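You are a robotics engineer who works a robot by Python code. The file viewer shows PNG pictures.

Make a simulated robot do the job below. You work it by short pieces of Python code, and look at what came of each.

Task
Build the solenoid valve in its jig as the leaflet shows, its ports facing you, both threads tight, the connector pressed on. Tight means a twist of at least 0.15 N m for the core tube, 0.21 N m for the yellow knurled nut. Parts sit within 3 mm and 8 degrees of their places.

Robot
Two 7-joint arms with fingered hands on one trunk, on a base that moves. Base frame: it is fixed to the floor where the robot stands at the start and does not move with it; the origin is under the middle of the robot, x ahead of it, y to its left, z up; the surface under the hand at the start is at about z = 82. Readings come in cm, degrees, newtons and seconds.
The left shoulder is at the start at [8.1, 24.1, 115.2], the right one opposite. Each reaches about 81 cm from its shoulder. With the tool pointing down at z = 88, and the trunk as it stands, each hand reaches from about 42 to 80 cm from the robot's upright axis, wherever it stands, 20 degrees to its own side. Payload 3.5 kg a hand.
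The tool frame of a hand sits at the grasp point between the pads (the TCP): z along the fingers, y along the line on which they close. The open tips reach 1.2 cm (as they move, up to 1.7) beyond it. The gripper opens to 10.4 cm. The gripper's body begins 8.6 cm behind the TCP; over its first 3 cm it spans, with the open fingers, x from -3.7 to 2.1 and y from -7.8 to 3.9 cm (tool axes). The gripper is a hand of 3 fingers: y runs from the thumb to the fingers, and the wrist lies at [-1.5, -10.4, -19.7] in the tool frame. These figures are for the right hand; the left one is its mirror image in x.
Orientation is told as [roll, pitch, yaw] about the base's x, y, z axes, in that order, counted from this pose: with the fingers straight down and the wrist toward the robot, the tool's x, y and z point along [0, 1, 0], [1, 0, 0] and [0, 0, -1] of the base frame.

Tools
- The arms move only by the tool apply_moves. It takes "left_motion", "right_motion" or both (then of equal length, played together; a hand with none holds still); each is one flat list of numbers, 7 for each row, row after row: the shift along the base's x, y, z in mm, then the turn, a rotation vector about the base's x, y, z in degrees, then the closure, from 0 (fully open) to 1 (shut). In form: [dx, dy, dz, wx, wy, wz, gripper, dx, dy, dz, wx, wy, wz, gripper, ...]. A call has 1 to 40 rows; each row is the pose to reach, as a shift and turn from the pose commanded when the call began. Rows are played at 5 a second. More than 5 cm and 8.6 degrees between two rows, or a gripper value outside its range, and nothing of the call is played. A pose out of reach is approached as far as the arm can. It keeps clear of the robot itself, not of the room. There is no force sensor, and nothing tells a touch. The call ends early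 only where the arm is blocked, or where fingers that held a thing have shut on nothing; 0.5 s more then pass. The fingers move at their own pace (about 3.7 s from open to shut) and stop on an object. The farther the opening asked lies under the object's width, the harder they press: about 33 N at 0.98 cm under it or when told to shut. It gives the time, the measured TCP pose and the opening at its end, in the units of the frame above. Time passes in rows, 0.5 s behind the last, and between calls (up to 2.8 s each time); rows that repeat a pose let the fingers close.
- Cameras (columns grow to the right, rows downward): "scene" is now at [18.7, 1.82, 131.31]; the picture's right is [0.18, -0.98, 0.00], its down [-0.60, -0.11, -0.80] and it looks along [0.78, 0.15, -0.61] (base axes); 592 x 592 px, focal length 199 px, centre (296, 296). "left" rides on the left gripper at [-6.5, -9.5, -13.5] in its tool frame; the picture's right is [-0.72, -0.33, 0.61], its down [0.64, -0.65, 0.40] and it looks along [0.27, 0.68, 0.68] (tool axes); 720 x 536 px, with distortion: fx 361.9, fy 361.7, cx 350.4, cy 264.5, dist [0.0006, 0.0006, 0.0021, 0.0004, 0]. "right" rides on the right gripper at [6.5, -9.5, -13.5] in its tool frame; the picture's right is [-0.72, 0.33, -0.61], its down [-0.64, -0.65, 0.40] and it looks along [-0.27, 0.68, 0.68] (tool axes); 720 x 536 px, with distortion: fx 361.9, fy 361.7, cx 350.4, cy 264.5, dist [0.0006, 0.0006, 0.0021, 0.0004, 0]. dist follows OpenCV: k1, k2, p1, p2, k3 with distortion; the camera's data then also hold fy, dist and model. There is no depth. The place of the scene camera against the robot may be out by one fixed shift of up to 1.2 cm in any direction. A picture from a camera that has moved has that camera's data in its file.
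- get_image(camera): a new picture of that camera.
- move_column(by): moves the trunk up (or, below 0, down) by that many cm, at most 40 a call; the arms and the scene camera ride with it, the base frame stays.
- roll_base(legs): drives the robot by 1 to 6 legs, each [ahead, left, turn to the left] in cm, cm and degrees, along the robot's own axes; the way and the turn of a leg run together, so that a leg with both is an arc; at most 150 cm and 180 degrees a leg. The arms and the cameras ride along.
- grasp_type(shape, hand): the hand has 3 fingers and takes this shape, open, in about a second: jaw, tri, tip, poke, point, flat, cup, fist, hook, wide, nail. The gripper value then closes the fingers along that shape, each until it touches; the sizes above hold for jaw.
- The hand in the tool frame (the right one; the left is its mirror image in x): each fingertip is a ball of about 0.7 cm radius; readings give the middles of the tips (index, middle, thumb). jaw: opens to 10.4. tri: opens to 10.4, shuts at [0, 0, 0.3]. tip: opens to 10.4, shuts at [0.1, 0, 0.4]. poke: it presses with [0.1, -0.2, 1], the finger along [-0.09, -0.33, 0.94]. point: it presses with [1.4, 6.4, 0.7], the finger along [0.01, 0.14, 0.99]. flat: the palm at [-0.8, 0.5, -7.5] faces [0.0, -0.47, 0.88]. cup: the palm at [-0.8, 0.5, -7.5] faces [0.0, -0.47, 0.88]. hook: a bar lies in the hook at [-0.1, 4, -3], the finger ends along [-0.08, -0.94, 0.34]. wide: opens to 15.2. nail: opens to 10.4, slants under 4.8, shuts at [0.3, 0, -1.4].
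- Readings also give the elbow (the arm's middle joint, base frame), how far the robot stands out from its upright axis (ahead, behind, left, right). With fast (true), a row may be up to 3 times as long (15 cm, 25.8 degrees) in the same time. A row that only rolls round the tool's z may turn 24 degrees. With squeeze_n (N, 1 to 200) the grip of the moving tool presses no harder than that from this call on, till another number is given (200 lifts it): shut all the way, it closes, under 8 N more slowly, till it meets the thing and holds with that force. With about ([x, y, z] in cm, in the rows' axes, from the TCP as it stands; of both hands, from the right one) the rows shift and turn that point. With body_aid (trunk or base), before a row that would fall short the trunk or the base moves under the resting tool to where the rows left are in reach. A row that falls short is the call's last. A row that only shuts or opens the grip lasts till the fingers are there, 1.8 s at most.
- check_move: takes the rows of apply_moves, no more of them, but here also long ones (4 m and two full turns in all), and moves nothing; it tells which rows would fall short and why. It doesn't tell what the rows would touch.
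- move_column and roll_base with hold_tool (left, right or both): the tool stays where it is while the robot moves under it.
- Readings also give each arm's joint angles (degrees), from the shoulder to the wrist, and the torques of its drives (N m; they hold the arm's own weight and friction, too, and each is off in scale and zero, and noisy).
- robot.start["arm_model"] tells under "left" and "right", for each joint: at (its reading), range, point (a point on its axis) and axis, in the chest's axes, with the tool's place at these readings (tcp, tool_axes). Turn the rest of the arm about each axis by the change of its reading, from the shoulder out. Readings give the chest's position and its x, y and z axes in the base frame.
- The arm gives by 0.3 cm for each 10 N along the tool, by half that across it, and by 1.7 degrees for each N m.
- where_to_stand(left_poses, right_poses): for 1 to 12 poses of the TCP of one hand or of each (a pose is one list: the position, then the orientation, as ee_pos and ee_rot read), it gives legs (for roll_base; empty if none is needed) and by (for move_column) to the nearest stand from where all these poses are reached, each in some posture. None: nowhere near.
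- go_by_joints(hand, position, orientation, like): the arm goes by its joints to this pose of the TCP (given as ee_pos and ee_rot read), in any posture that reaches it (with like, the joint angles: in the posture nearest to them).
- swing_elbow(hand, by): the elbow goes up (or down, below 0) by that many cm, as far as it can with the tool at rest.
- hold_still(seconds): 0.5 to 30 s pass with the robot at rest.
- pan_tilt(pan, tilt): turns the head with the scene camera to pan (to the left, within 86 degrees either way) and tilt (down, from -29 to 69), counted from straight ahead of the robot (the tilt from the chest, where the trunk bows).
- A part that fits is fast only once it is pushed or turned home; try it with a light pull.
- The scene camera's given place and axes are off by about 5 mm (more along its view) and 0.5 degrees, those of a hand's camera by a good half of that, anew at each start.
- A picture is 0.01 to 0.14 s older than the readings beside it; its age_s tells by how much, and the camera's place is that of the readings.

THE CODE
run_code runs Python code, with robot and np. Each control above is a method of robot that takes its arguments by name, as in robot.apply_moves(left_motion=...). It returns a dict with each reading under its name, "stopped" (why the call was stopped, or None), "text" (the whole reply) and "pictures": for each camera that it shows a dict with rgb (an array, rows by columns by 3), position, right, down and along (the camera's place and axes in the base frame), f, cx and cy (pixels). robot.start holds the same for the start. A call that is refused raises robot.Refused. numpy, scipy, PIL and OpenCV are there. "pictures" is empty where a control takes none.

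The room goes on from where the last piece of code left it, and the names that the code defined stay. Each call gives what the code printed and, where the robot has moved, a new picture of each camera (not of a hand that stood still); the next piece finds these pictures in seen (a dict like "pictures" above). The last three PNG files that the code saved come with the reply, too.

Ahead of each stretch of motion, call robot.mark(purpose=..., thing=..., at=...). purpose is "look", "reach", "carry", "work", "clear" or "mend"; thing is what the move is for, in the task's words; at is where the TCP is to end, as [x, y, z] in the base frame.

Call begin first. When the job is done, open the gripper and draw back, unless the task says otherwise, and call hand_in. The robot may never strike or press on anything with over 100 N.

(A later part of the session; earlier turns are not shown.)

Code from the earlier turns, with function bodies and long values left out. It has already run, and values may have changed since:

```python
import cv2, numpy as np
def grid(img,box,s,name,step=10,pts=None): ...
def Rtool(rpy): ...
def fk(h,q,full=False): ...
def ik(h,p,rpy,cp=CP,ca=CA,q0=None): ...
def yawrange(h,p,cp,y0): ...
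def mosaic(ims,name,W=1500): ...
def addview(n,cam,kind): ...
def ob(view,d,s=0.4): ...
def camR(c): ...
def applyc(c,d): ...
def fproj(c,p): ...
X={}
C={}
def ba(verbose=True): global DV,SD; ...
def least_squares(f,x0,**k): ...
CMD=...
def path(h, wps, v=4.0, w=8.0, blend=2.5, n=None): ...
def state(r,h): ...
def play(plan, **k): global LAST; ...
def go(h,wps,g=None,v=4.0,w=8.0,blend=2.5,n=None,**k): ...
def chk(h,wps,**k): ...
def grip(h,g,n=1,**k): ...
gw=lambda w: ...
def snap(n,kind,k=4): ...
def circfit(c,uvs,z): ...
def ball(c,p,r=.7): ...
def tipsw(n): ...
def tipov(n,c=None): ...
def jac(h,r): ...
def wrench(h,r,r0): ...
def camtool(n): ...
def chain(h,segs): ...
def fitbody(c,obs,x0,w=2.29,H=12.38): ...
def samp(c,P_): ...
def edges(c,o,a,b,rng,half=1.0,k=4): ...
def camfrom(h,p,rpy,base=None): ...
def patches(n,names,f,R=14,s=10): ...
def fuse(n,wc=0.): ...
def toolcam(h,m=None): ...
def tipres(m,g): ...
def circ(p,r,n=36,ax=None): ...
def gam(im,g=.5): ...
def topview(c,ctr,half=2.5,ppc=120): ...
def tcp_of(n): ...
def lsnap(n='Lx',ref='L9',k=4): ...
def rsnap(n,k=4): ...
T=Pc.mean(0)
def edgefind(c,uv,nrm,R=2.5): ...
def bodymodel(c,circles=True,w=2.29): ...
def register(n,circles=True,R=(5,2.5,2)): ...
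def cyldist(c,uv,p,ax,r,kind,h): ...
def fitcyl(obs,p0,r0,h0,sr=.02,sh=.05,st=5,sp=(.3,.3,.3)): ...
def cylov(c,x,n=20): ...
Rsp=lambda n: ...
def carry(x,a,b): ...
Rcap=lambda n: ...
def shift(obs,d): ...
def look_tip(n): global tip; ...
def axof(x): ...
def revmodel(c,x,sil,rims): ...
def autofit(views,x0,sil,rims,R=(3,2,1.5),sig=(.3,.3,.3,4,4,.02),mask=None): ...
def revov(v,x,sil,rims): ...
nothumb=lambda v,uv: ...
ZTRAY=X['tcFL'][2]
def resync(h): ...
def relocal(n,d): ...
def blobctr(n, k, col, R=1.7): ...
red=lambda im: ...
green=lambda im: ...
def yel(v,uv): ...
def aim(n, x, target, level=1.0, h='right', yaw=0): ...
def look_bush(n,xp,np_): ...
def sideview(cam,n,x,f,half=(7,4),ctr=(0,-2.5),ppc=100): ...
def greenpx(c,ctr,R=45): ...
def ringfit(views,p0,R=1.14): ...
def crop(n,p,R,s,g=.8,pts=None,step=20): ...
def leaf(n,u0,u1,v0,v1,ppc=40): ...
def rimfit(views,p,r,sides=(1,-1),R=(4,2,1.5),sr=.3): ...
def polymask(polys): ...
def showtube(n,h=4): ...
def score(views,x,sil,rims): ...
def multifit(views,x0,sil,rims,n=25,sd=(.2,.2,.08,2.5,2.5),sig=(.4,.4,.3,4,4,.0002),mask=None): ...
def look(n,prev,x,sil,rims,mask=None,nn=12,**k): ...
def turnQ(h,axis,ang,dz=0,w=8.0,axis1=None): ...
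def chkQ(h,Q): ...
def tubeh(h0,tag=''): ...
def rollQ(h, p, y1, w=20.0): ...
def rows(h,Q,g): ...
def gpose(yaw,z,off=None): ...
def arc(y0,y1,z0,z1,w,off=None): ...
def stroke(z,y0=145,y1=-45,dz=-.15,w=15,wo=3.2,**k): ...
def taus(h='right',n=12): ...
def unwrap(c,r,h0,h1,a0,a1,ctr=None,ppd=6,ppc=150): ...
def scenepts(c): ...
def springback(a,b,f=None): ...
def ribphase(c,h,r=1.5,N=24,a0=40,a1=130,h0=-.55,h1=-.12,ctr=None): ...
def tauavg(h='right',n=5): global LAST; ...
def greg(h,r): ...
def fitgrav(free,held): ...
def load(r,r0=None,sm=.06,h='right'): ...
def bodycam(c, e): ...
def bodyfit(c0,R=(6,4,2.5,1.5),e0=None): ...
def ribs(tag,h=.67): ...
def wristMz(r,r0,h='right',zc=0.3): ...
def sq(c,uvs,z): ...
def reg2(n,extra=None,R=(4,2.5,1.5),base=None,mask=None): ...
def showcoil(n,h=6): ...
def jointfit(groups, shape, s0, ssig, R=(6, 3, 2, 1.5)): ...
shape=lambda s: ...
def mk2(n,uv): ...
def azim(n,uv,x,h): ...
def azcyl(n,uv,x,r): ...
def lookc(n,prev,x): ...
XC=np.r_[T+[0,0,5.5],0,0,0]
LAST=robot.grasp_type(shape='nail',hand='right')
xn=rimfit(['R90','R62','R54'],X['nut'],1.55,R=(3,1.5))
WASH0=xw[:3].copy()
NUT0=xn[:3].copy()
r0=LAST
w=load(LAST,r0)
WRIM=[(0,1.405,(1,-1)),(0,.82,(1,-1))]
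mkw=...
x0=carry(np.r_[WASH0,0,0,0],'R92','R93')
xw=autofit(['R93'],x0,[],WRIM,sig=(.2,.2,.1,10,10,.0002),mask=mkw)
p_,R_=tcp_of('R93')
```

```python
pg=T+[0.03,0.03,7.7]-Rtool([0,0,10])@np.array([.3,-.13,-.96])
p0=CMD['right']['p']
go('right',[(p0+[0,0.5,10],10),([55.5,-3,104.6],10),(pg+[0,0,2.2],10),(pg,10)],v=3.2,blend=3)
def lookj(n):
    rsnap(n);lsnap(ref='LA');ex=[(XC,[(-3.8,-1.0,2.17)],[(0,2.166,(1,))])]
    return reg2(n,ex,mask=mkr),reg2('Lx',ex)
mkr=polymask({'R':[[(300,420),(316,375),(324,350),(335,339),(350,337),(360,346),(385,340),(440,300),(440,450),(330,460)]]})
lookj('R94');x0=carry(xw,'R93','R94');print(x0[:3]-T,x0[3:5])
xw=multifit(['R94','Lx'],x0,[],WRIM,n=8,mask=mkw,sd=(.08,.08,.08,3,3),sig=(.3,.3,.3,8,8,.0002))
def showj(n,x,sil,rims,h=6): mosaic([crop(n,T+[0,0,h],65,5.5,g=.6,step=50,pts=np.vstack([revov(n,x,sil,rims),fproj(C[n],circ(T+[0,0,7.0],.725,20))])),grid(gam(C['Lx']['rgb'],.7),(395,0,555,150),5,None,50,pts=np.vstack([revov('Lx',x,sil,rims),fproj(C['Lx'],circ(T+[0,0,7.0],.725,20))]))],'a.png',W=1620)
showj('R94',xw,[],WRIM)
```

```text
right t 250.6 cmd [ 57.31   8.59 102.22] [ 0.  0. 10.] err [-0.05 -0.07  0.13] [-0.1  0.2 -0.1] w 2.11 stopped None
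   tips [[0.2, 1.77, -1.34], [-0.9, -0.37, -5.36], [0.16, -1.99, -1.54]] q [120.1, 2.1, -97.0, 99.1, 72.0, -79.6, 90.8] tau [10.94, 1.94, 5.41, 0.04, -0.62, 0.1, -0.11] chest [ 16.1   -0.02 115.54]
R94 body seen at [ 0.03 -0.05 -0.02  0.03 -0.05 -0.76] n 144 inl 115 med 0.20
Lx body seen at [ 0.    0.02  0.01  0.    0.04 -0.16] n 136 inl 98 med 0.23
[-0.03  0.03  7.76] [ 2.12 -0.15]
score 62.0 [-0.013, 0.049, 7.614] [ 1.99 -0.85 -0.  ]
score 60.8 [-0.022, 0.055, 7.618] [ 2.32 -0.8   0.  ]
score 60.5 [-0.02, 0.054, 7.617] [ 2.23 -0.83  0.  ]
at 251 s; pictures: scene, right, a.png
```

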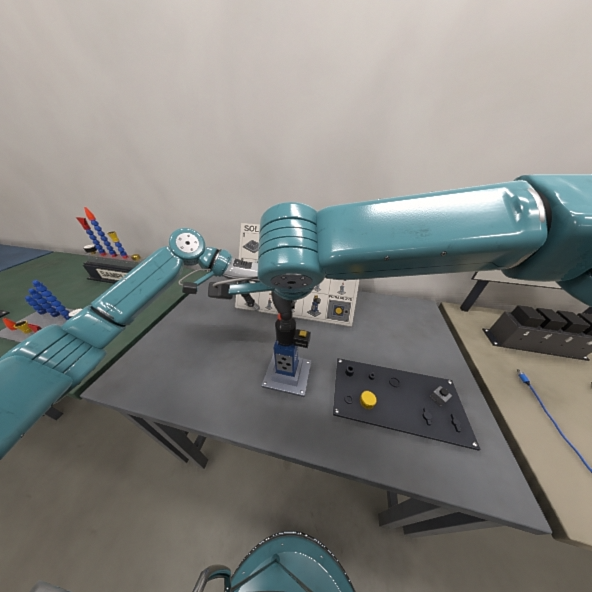

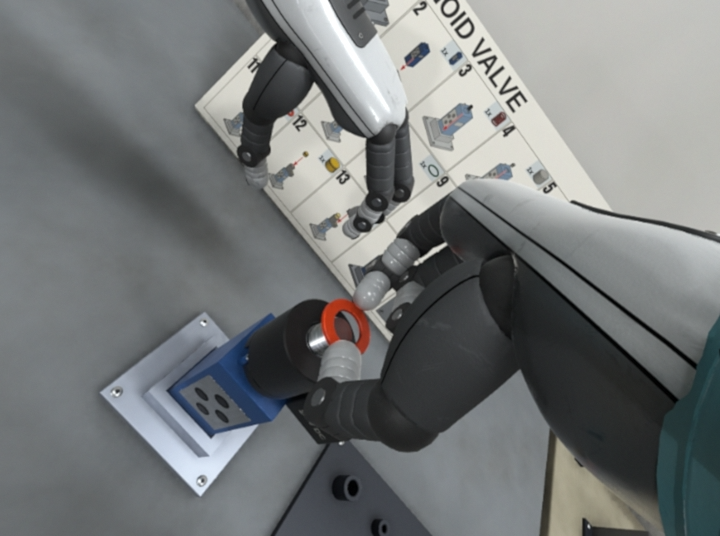

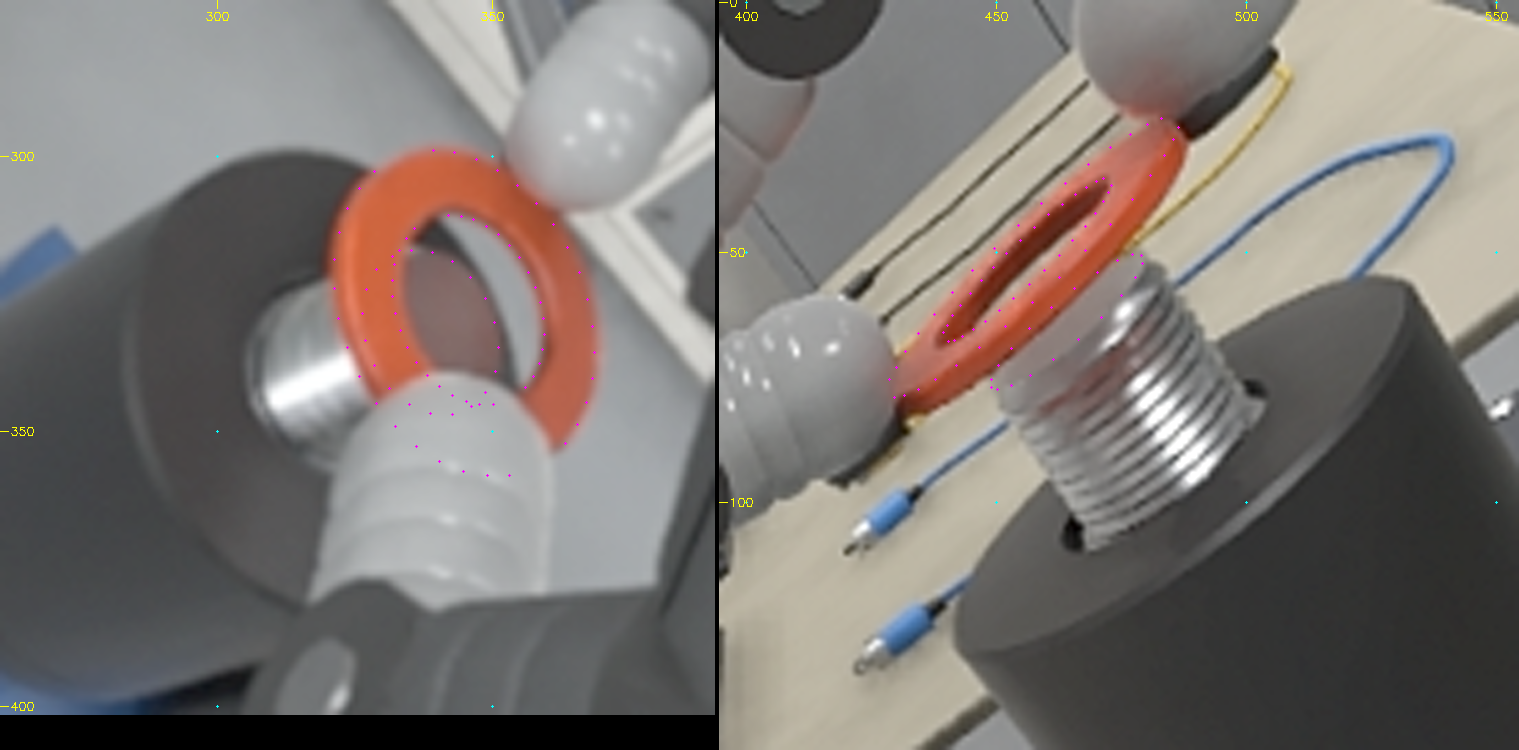

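```python
pc,o=aim('R94',xw,T+[0,0.01,6.75],level=0);print(pc,o)
go('right',[(pc,None)],v=.35)
lookj('R95');x0=carry(xw,'R94','R95');print(x0[:3]-T,x0[3:5]);load(LAST)
xw=multifit(['R95','Lx'],x0,[],WRIM,n=8,mask=mkw,sd=(.08,.08,.08,3,3),sig=(.3,.3,.3,8,8,.0002))
showj('R95',xw,[],WRIM)
```

```text
[ 57.33   8.55 101.36] [ 0.  0. 10.]
right t 251.5 cmd [ 57.33   8.55 101.36] [ 0.  0. 10.] err [-0.13  0.05  0.02] [-0.1  0.2 -0.1] w 2.1 stopped None
   tips [[0.2, 1.77, -1.34], [-0.9, -0.37, -5.36], [0.16, -1.99, -1.54]] q [119.2, 2.2, -97.8, 99.6, 70.7, -79.0, 91.5] tau [10.87, 2.94, 5.08, -0.13, -0.64, 0.14, -0.14] chest [ 16.11  -0.01 115.54]
R95 body seen at [-0.08  0.04 -0.08  0.01 -0.05 -0.78] n 138 inl 119 med 0.18
Lx body seen at [-0.    0.01  0.01 -0.    0.03 -0.07] n 137 inl 96 med 0.25
[0.01 0.01 6.7 ] [ 1.98 -0.85]
dtau [-0.33  0.56 -0.03 -0.1  -0.09 -0.04  0.06] hand exerts [0.675, -0.073, -0.315, 0.039, 0.009, -0.039] sd [0.32 0.34 0.38 0.06 0.05 0.05]
score 52.5 [0.112, -0.064, 6.62] [ 1.05 -3.81 -0.  ]
score 51.3 [0.106, -0.061, 6.625] [ 1.15 -3.67 -0.  ]
score 50.5 [0.028, -0.058, 6.692] [-0.58 -6.99  0.  ]
at 251 s; pictures: scene, right, a.png
```

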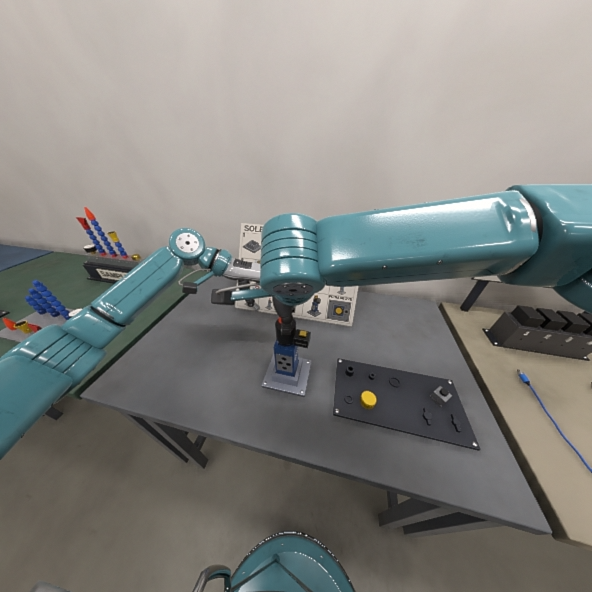

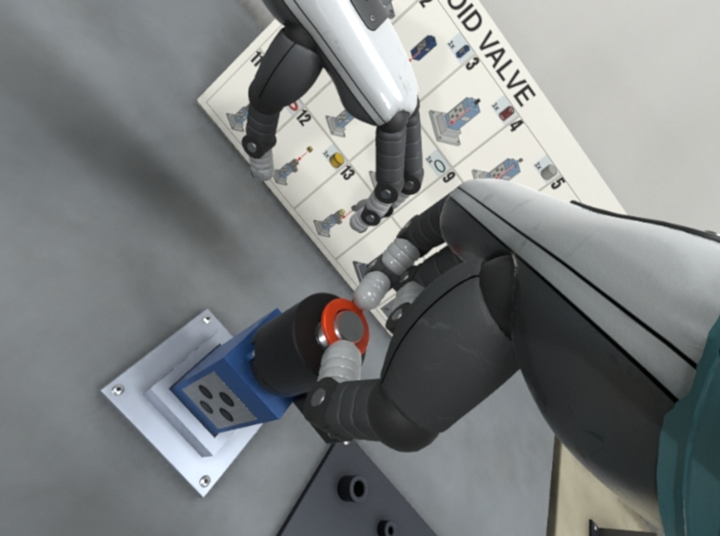

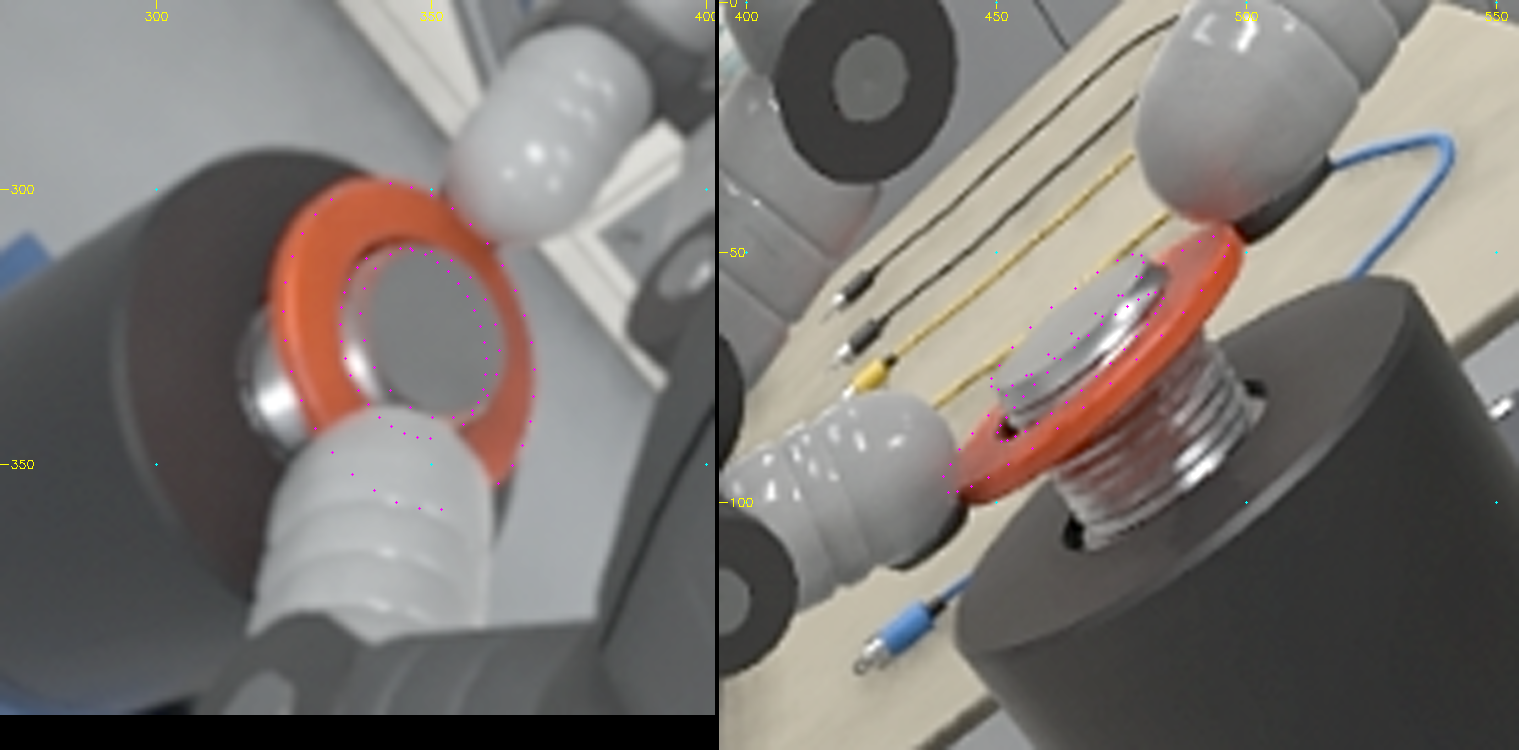

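```python
go('right',[(CMD['right']['p']+[-0.03,0.01,-0.72],None)],n=3)
robot.mark(purpose='clear',thing='red washer',at=(CMD['right']['p']+[0,0,4]).tolist())
grip('right',gw(3.8))
lookj('R96');load(LAST)
xw=multifit(['R96','Lx'],np.r_[T+[0,0,5.68],0,0,0],[],WRIM,n=6,sd=(.05,.05,.08,2,2),sig=(.3,.3,.3,8,8,.0002))
showj('R96',xw,[],WRIM)
```

```text
right t 252.3 cmd [ 57.3    8.56 100.64] [ 0.  0. 10.] err [-0.16 -0.02 -0.02] [-0.1  0.2 -0.1] w 2.1 stopped None
   tips [[0.2, 1.77, -1.34], [-0.9, -0.37, -5.36], [0.16, -1.99, -1.54]] q [118.4, 2.1, -98.4, 99.9, 69.8, -78.8, 92.1] tau [11.16, 1.58, 5.25, 0.49, -0.62, 0.22, -0.17] chest [ 16.11  -0.01 115.54]
right t 253.6 cmd [ 57.3    8.56 100.64] [ 0.  0. 10.] err [-0.15 -0.02  0.01] [-0.1  0.2 -0.1] w 3.69 stopped None
   tips [[0.09, 2.66, -1.27], [-0.91, -0.49, -4.82], [0.11, -2.71, -1.49]] q [118.5, 2.1, -98.3, 99.9, 69.8, -78.8, 92.1] tau [11.16, 2.1, 5.02, -0.27, -0.57, 0.16, -0.17] chest [ 16.11  -0.01 115.54]
R96 body seen at [-0.06 -0.04 -0.06 -0.   -0.03 -0.75] n 132 inl 115 med 0.17
Lx body seen at [ 0.    0.01  0.01  0.    0.03 -0.04] n 133 inl 97 med 0.24
dtau [-0.04 -0.22 -0.11 -0.29 -0.02 -0.01  0.03] hand exerts [0.388, 0.347, -0.346, -0.032, 0.007, -0.054] sd [0.32 0.34 0.38 0.06 0.05 0.05]
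score 51.8 [0.081, -0.008, 5.732] [-1.86  2.54  0.  ]
score 50.4 [0.074, -0.001, 5.739] [-1.41  2.8   0.  ]
score 49.7 [0.069, 0.002, 5.746] [-1.25  3.04  0.  ]
at 254 s; pictures: scene, right, a.png
```

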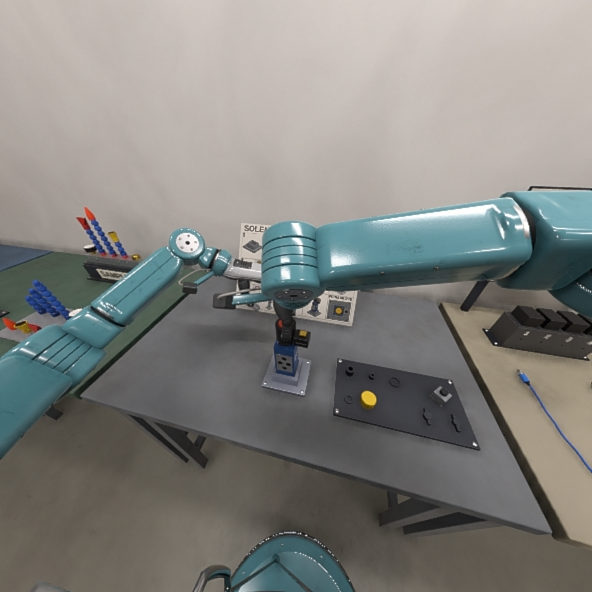

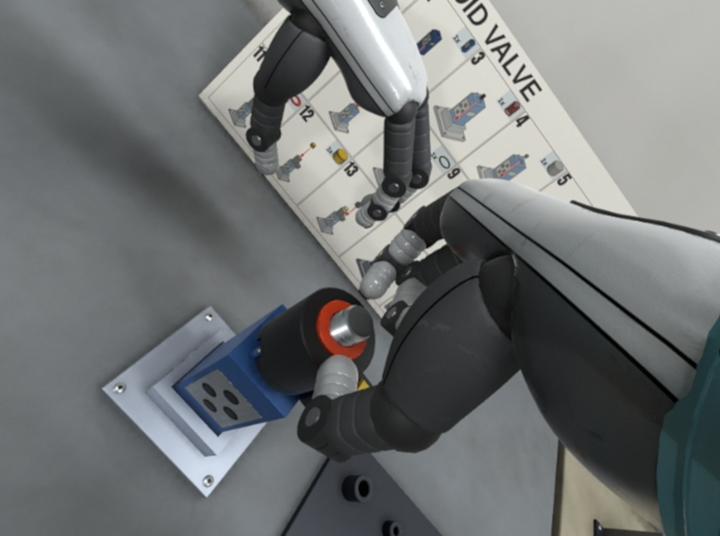

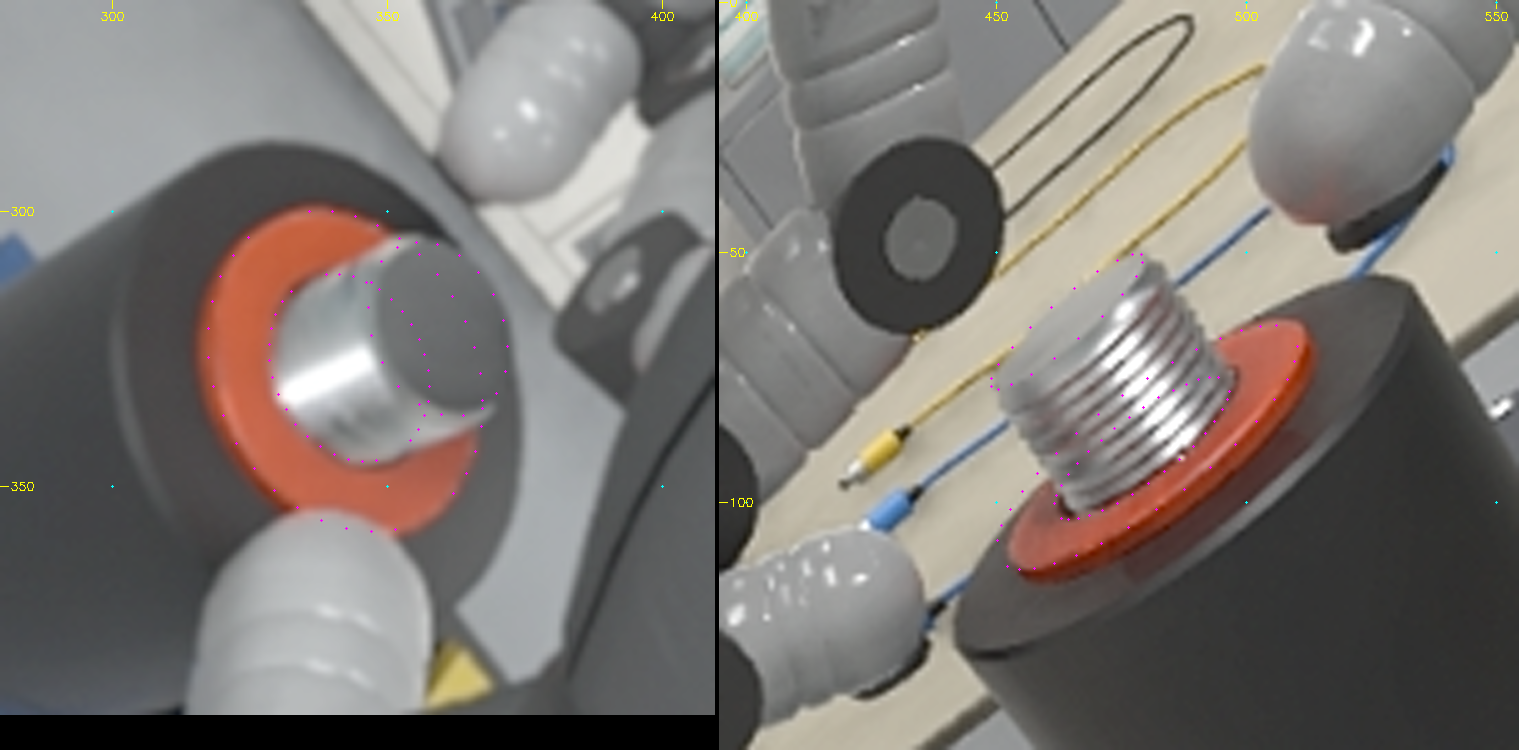

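```python
YN=55
pn=NUT0+[0,0,-.32]-Rtool([0,0,YN])@np.array([0,0.08,0])
robot.mark(purpose='reach',thing='yellow knurled nut',at=pn.tolist())
p0=CMD['right']['p']
Q=path('right',[(p0+[0,0,4.5],11),([54.5,-4,103.5],32),(pn+[0,0,9],50),(pn+[0,0,2.8],YN)],v=3.2,blend=2.2)
play({'right':(Q,None)})
LAST=robot.grasp_type(shape='tri',hand='right');CMD['right']['g']=0
NSIL=[(-1.7,-.5,1.64)];NRIM=[(0,1.61,(1,-1)),(-1.97,1.62,(1,))]
c=rsnap('R97');xn=autofit(['R97'],np.r_[NUT0,0,0,0],NSIL,NRIM,sig=(.3,.3,.003,.001,.001,.0002));p_,R_=tcp_of('R97');print(xn,'in tool',R_.T@(xn[:3]-p_))
tgt=xn[:3]+[0,0,-.32]-R_@np.array([0,0.08,0]);p=CMD['right']['p']+(tgt-p_)*[.6,.6,1];print(p-pn)
go('right',[(p,None)],g=gw(4.6),n=10)
c=rsnap('R98');xn=autofit(['R98'],np.r_[NUT0,0,0,0],NSIL,NRIM,sig=(.3,.3,.003,.001,.001,.0002));p_,R_=tcp_of('R98');print(xn,'in tool',R_.T@(xn[:3]-p_))
mosaic([crop(n,NUT0-[0,0,1],70,5,g=.7,pts=revov(n,xn,NSIL,NRIM)) for n in ('R97','R98')],'a.png')
```

```text
right t 256.6 cmd [ 52.94 -10.98  87.22] [ 0.  0. 55.] err [0.12 0.02 0.15] [-0.1 -0.1  0.2] w 3.69 stopped None
   tips [[0.09, 2.66, -1.27], [-0.95, -0.39, -4.69], [0.11, -2.71, -1.49]] q [99.3, 51.2, -106.8, 126.0, 60.9, -42.7, 30.7] tau [8.87, 0.95, 5.03, 1.9, -0.14, 0.75, -0.22] chest [ 16.06  -0.11 115.56]
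base-T [-4.006, -19.782, -10.74] lean [-0. -0.] dr -0.000 n {'R97': 70} inl 66 med 0.10
[ 53.1  -10.95  84.74  -0.    -0.    -0.  ] in tool [0.06 0.1  2.59]
[-0.02  0.03 -0.11]
right t 260.7 cmd [ 52.92 -10.95  84.31] [ 0.  0. 55.] err [ 0.03 -0.13  0.05] [-0.1  0.1  0.1] w 4.56 stopped None
   tips [[0.91, 2.94, 0.36], [-0.96, 2.93, 0.39], [0.03, -3.09, 0.29]] q [95.8, 50.2, -109.0, 124.2, 55.0, -40.2, 32.9] tau [9.17, 0.4, 5.01, 2.33, -0.2, 0.76, -0.17] chest [ 16.31   0.02 115.53]
base-T [-4.04, -19.832, -10.74] lean [-0. -0.] dr -0.000 n {'R98': 67} inl 60 med 0.18
[ 53.06 -11.    84.74  -0.    -0.    -0.  ] in tool [-0.04  0.14 -0.48]
at 261 s; pictures: scene, right, a.png
```

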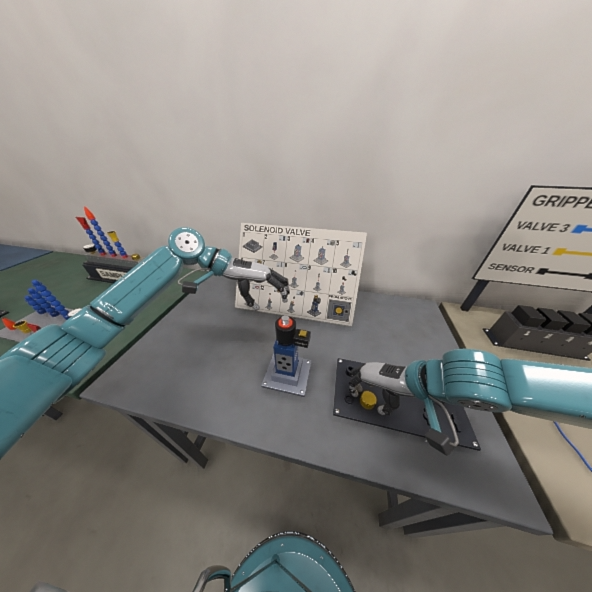

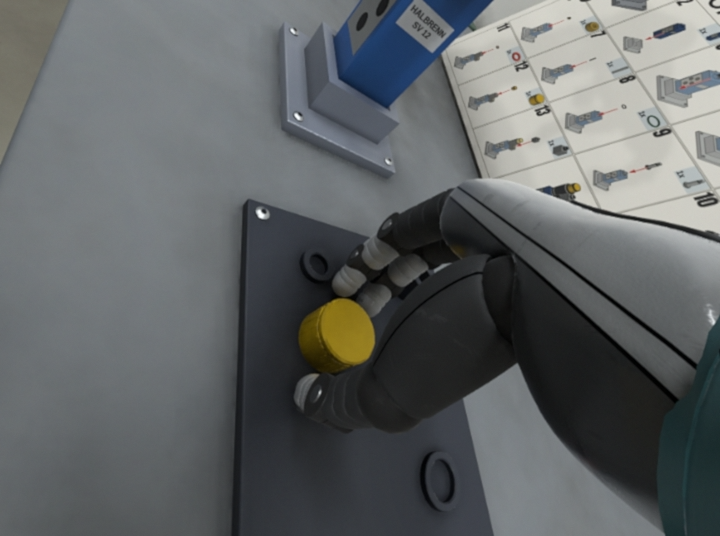

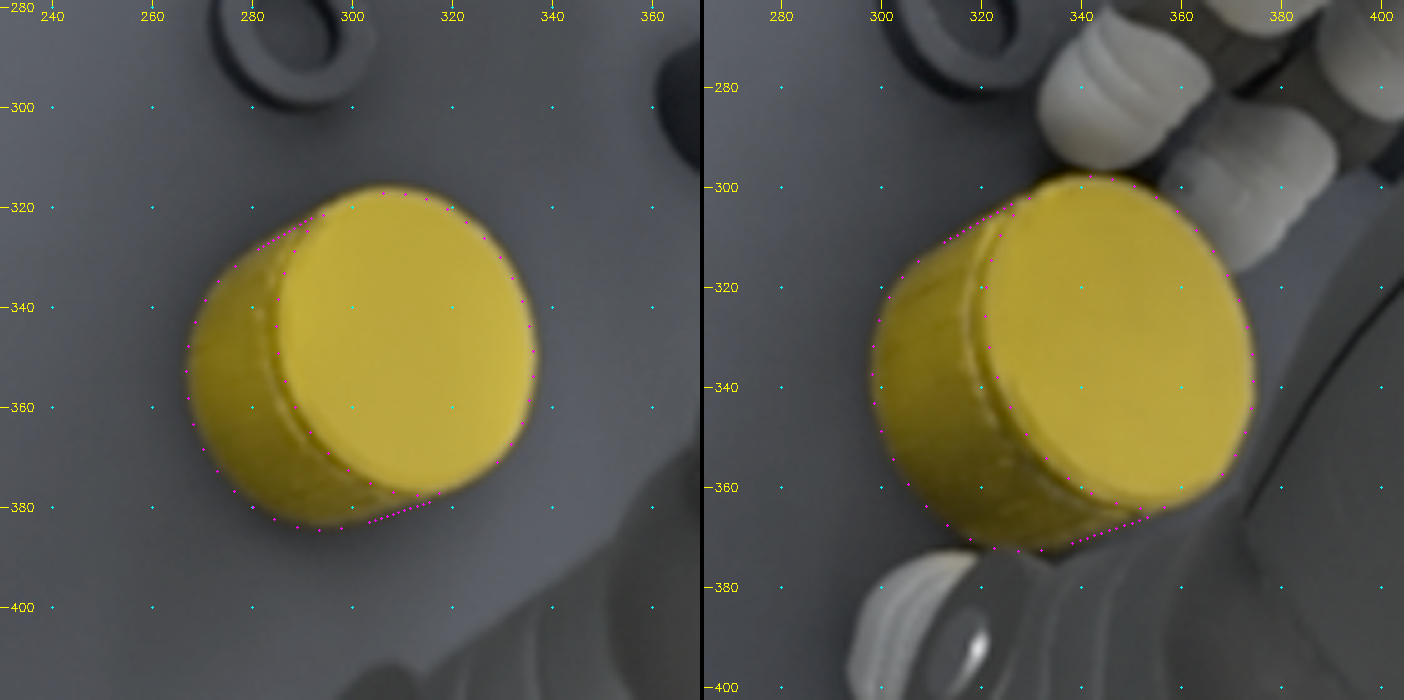

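```python
grip('right',1.0,squeeze_n=12)
robot.mark(purpose='carry',thing='yellow knurled nut',at=[57.2,8.75,103.9])
p0=CMD['right']['p'];go('right',[(p0+[0,0,2],None)],n=3)
rsnap('R99');x1=autofit(['R99'],carry(xn,'R98','R99'),NSIL,NRIM,sig=(.3,.3,.05,4,4,.0002));p_,R_=tcp_of('R99');d=R_.T@(x1[:3]-p_);print('in tool',d)
mosaic([crop('R99',x1[:3]-[0,0,1],70,5,g=.7,pts=revov('R99',x1,NSIL,NRIM))],'a.png')
if np.linalg.norm(d-[0,.1,-.48])<.3 and np.hypot(*x1[3:5])<6:
    pg=T+[0.02,0,9.65]-Rtool([0,0,143])@d
    way=[(p0+[0,0.5,13],72),([55.5,-1,106.6],118),(pg+[0,0,1.6],141),(pg,143)]
    Q=path('right',way,v=3.2,w=7,blend=3)
    if chkQ('right',Q):
        play({'right':(Q,None)})
        mkr=polymask({'R':[[(290,420),(292,385),(294,330),(330,290),(440,250),(440,450),(330,460)]]})
        lookj('R100');x0=carry(x1,'R99','R100');print(x0[:3]-T,x0[3:5])
        xn=multifit(['R100','Lx'],x0,NSIL,NRIM,n=8,sd=(.08,.08,.08,2,2),sig=(.3,.3,.3,5,5,.0002));print('bottom',xn[:3]-axof(xn)*1.97-T)
        showj('R100',xn,NSIL,NRIM,7)
```

```text
right t 262.3 cmd [ 52.92 -10.95  84.31] [ 0.  0. 55.] err [ 0.03 -0.13  0.06] [-0.2  0.1  0.1] w 2.58 stopped None
   tips [[0.91, 1.89, 0.38], [-0.98, 1.87, 0.41], [-0.06, -2.18, 0.24]] q [95.8, 50.2, -109.0, 124.2, 55.0, -40.2, 32.9] tau [9.48, 0.51, 4.89, 2.53, -0.16, 0.71, -0.15] chest [ 16.31   0.02 115.53]
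right t 263.2 cmd [ 52.92 -10.95  86.31] [ 0.  0. 55.] err [ 0.02 -0.04  0.15] [-0.2  0.1  0.1] w 2.58 stopped None
   tips [[0.91, 1.89, 0.38], [-0.98, 1.87, 0.41], [-0.06, -2.18, 0.24]] q [98.5, 50.9, -107.8, 125.8, 58.7, -41.9, 31.9] tau [9.7, 1.0, 5.26, 2.2, -0.13, 0.61, -0.26] chest [ 16.31   0.03 115.53]
base-T [-4.186, -19.789, -8.528] lean [-0.32  1.44] dr -0.000 n {'R99': 53} inl 50 med 0.11
in tool [ 0.02  0.03 -0.55]
every row is in reach
right t 266.9 cmd [ 57.16   8.83 104.59] [  0.   0. 143.] err [-0.04 -0.09  0.09] [ 0.  -0.3 -0.1] w 2.58 stopped None
   tips [[0.91, 1.89, 0.38], [-0.98, 1.87, 0.41], [-0.06, -2.18, 0.24]] q [108.3, -10.5, -83.8, 39.8, 129.5, -98.7, -86.0] tau [13.2, 1.52, 3.54, 1.17, 0.38, 0.13, -0.24] chest [ 16.3    0.01 115.57]
R100 body seen at [-0.05  0.16 -0.04 -0.02  0.01 -0.91] n 91 inl 80 med 0.17
Lx body seen at [-0.    0.03  0.01 -0.01  0.01  0.16] n 133 inl 91 med 0.20
[ 0.05 -0.14  9.74] [-1.09 -0.41]
score 52.3 [-0.038, -0.045, 9.581] [-2.32 -2.52 -0.  ]
score 51.5 [-0.023, -0.063, 9.615] [-1.79 -1.15 -0.  ]
score 49.8 [-0.033, -0.04, 9.589] [-2.04 -2.36 -0.  ]
bottom [0.04 0.04 7.61]
at 267 s; pictures: scene, right, a.png
```

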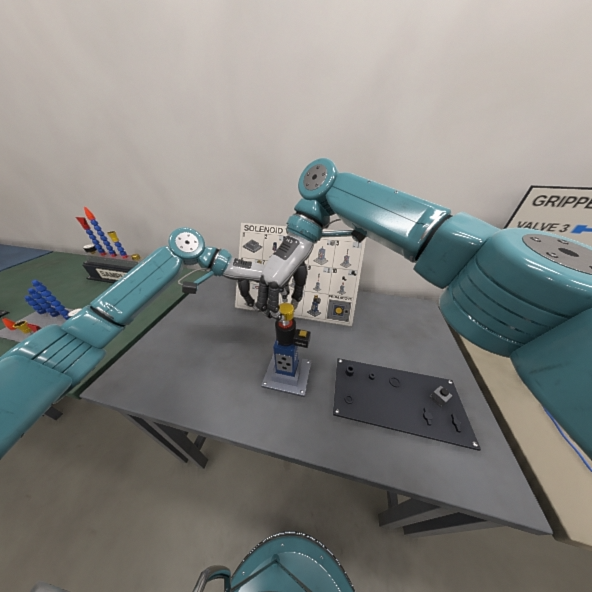

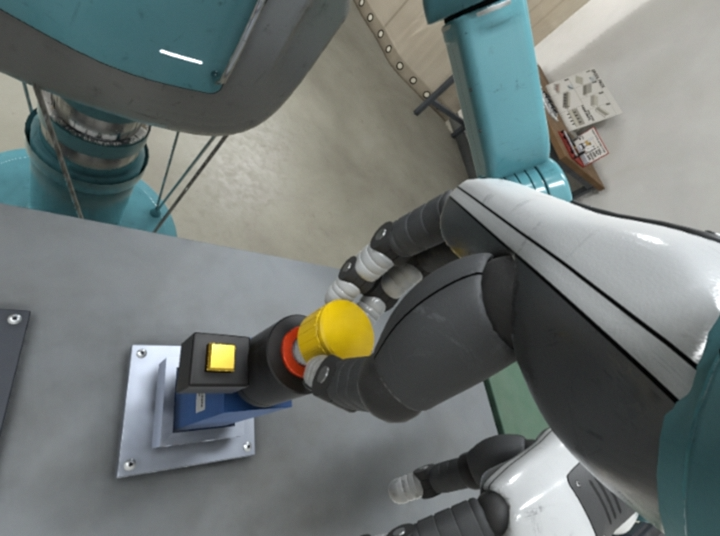

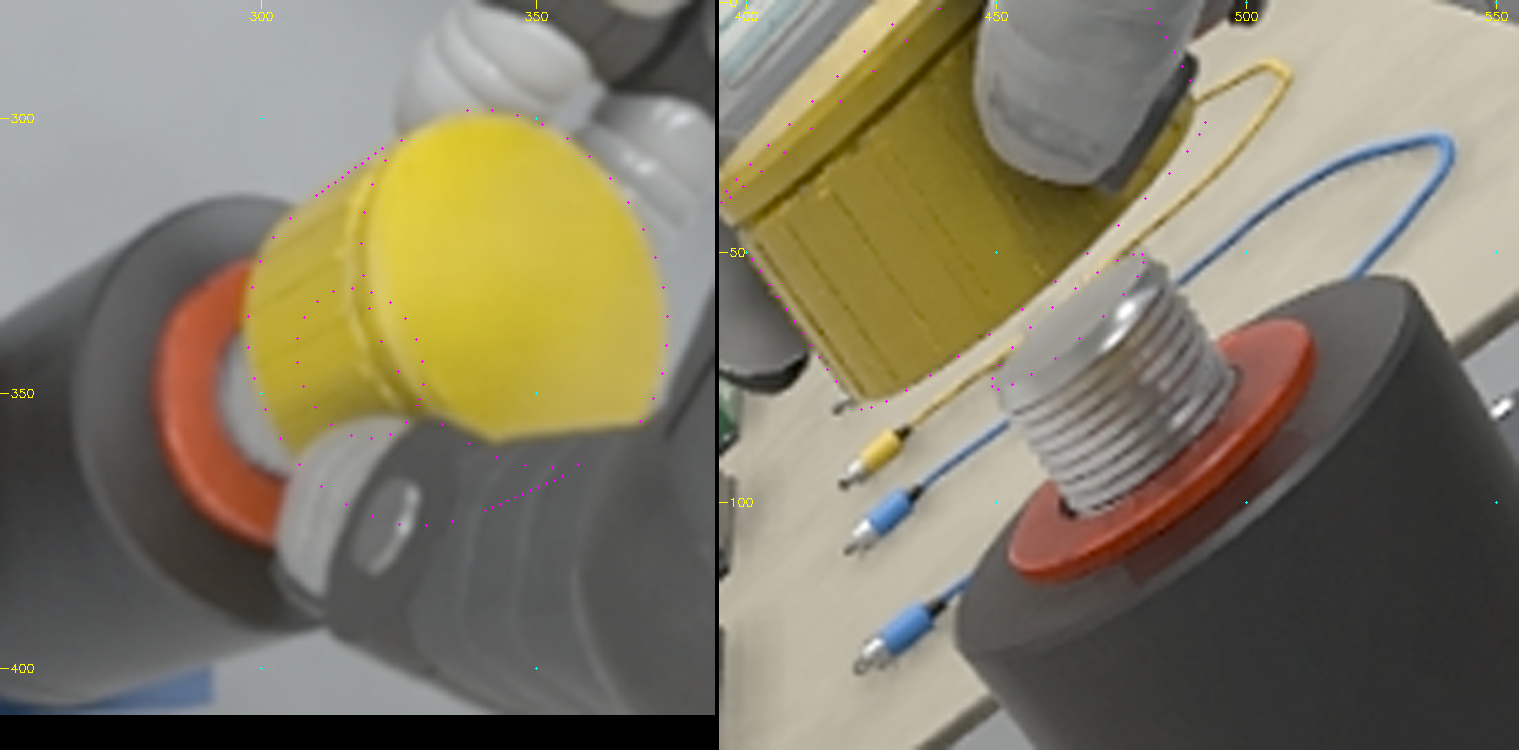

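```python
PM={'R100':[[(300,380),(306,360),(320,351),(333,353),(342,356),(372,352),(375,380)]],'Lx':[[(443,0),(445,24),(458,39),(476,40),(493,16),(490,0)]],'R98':[[(320,370),(360,360),(372,360),(360,385)]]}
nshape=lambda s:([(-1.8,-.5,s[1])],[(0,s[2],(1,-1)),(-s[0],s[3],(1,))])
v=jointfit([(['R90','R62','R54'],list(NUT0)+[0,0],[.3,.3,.1,.001,.001],lambda p,s:np.r_[p,0],mk2),(['R100','Lx'],xn[:5],[.3,.3,.3,3,3],lambda p,s:np.r_[p,0],mk2)],nshape,[2.0,1.58,1.58,1.58],[.2,.1,.1,.1],R=(3,2,1.5))
print();print(v[:3],v[5:8]-T,v[8:10],np.round(v[10:],3).tolist());NS=v[10:];NSIL,NRIM=nshape(NS);xn=np.r_[v[5:10],0];print('bottom',xn[:3]-axof(xn)*NS[0]-T)
showj('R100',xn,NSIL,NRIM,7)
grid(gam(C['R100']['rgb'],.8),(170,320,265,405),11,'b.png',10);
```

```text
R90 70 68; R62 70 69; R54 70 63; R100 43 32; Lx 38 34; 
[ 53.   -10.91  84.74] [-0.   -0.07  9.62] [-1.72 -0.62] [1.968, 1.619, 1.612, 1.601]
bottom [ 0.06 -0.05  7.66]
at 267 s; pictures: a.png, b.png
```

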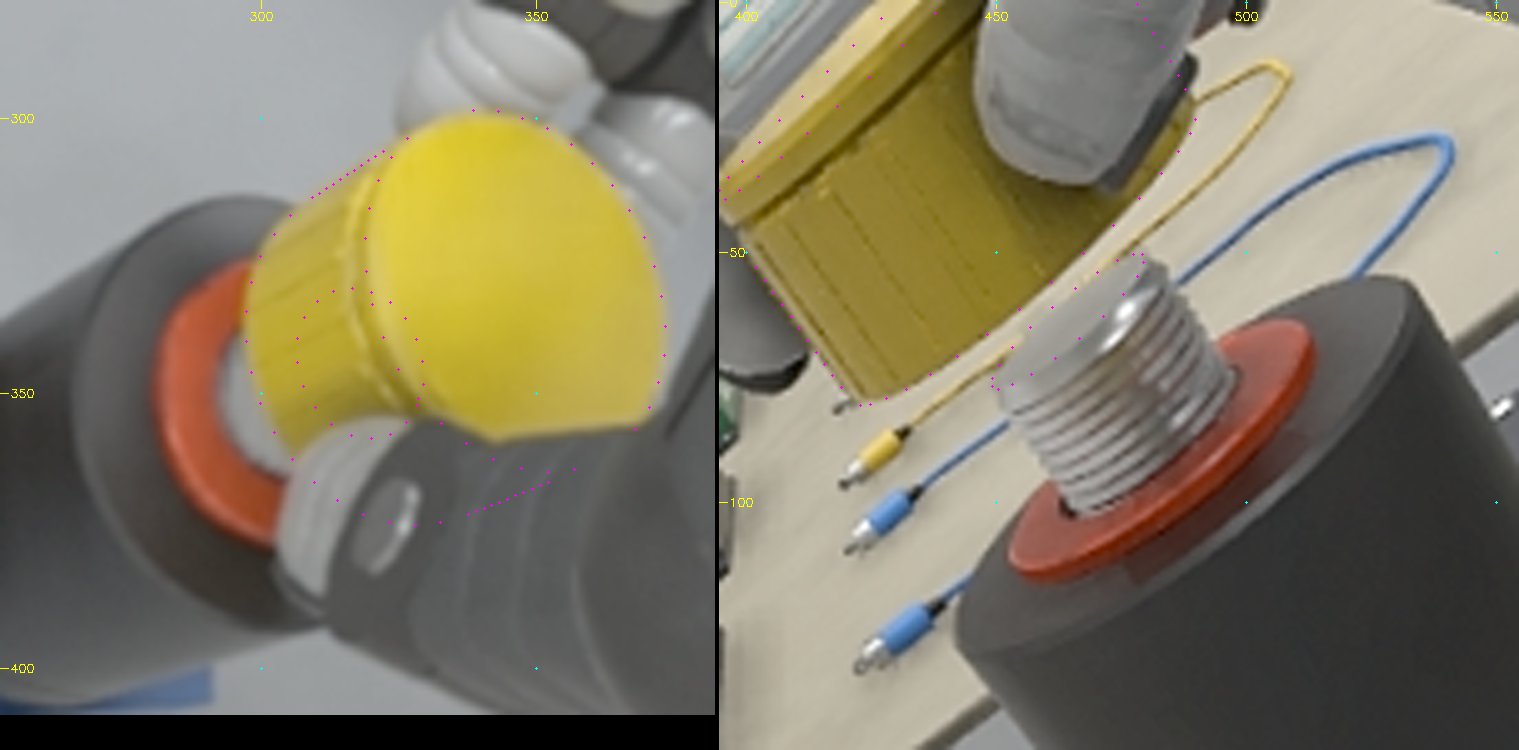

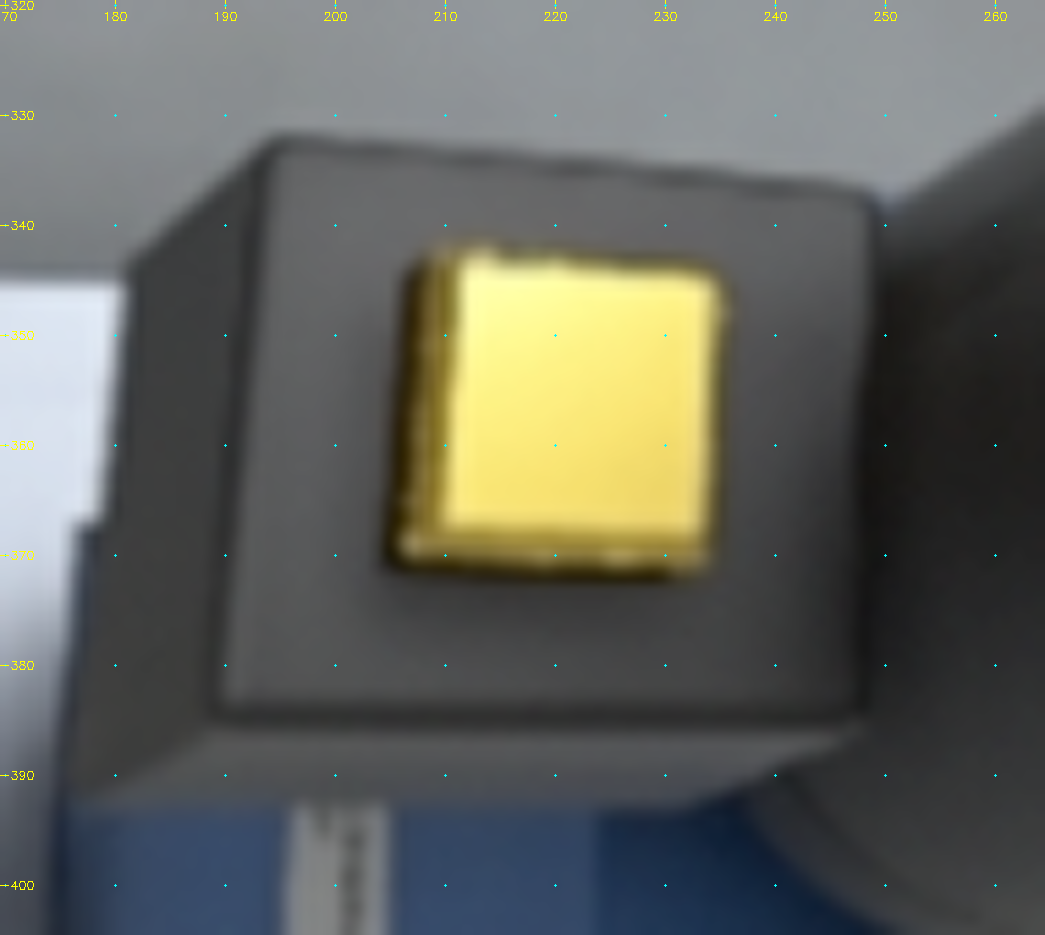

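```python
def lookn(n,prev,x):
    lookj(n);x0=carry(x,prev,n) if prev else x;print('carried',x0[:3]-T,x0[3:5]);PM[n]=PM['R100'];PM['Lx']=[]
    x=multifit([n,'Lx'],x0,NSIL,NRIM,n=8,sd=(.06,.06,.08,1.5,1.5),sig=(.3,.3,.3,4,4,.0002),mask=mk2);print('bottom',x[:3]-axof(x)*NS[0]-T);return x
pc,o=aim('R100',xn,T+[0,0,6.68+NS[0]],level=.8);print(pc,o)
p0=CMD['right']['p'];r0=LAST
go('right',[(np.r_[pc[:2],p0[2]-.3],o),(pc,o)],v=.3,blend=.05)
w=load(LAST,r0);xn=lookn('R101','R100',xn);showj('R101',xn,NSIL,NRIM,7)
```

```text
[ 57.15   8.9  103.61] [  1.23  -0.8  142.99]
right t 268.4 cmd [ 57.15   8.9  103.61] [  1.23  -0.8  142.99] err [-0.07 -0.    0.01] [-0.43  0.1   0.01] w 2.58 stopped None
   tips [[0.91, 1.89, 0.38], [-0.98, 1.87, 0.41], [-0.06, -2.18, 0.24]] q [107.0, -11.4, -84.0, 38.3, 128.9, -99.1, -86.7] tau [12.81, 1.4, 3.48, 1.45, 0.49, 0.07, -0.18] chest [ 16.3    0.02 115.57]
dtau [-0.39 -0.12 -0.06  0.28  0.11 -0.06  0.06] hand exerts [-0.991, -0.006, -0.563, 0.02, 0.006, -0.056] sd [0.35 0.28 0.36 0.05 0.06 0.05]
R101 body seen at [-0.03  0.16 -0.03 -0.02  0.03 -0.95] n 79 inl 73 med 0.11
Lx body seen at [ 0.01  0.01  0.02 -0.01  0.    0.19] n 134 inl 95 med 0.19
carried [-0.04  0.04  8.56] [-0.86 -0.2 ]
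score 60.9 [-0.022, 0.013, 8.606] [-0.5   1.69 -0.  ]
score 60.8 [-0.016, 0.012, 8.606] [-0.39  1.67 -0.  ]
score 60.4 [-0.016, 0.013, 8.607] [-0.36  1.66 -0.  ]
bottom [-0.   -0.04  6.64]
at 268 s; pictures: scene, right, a.png
```

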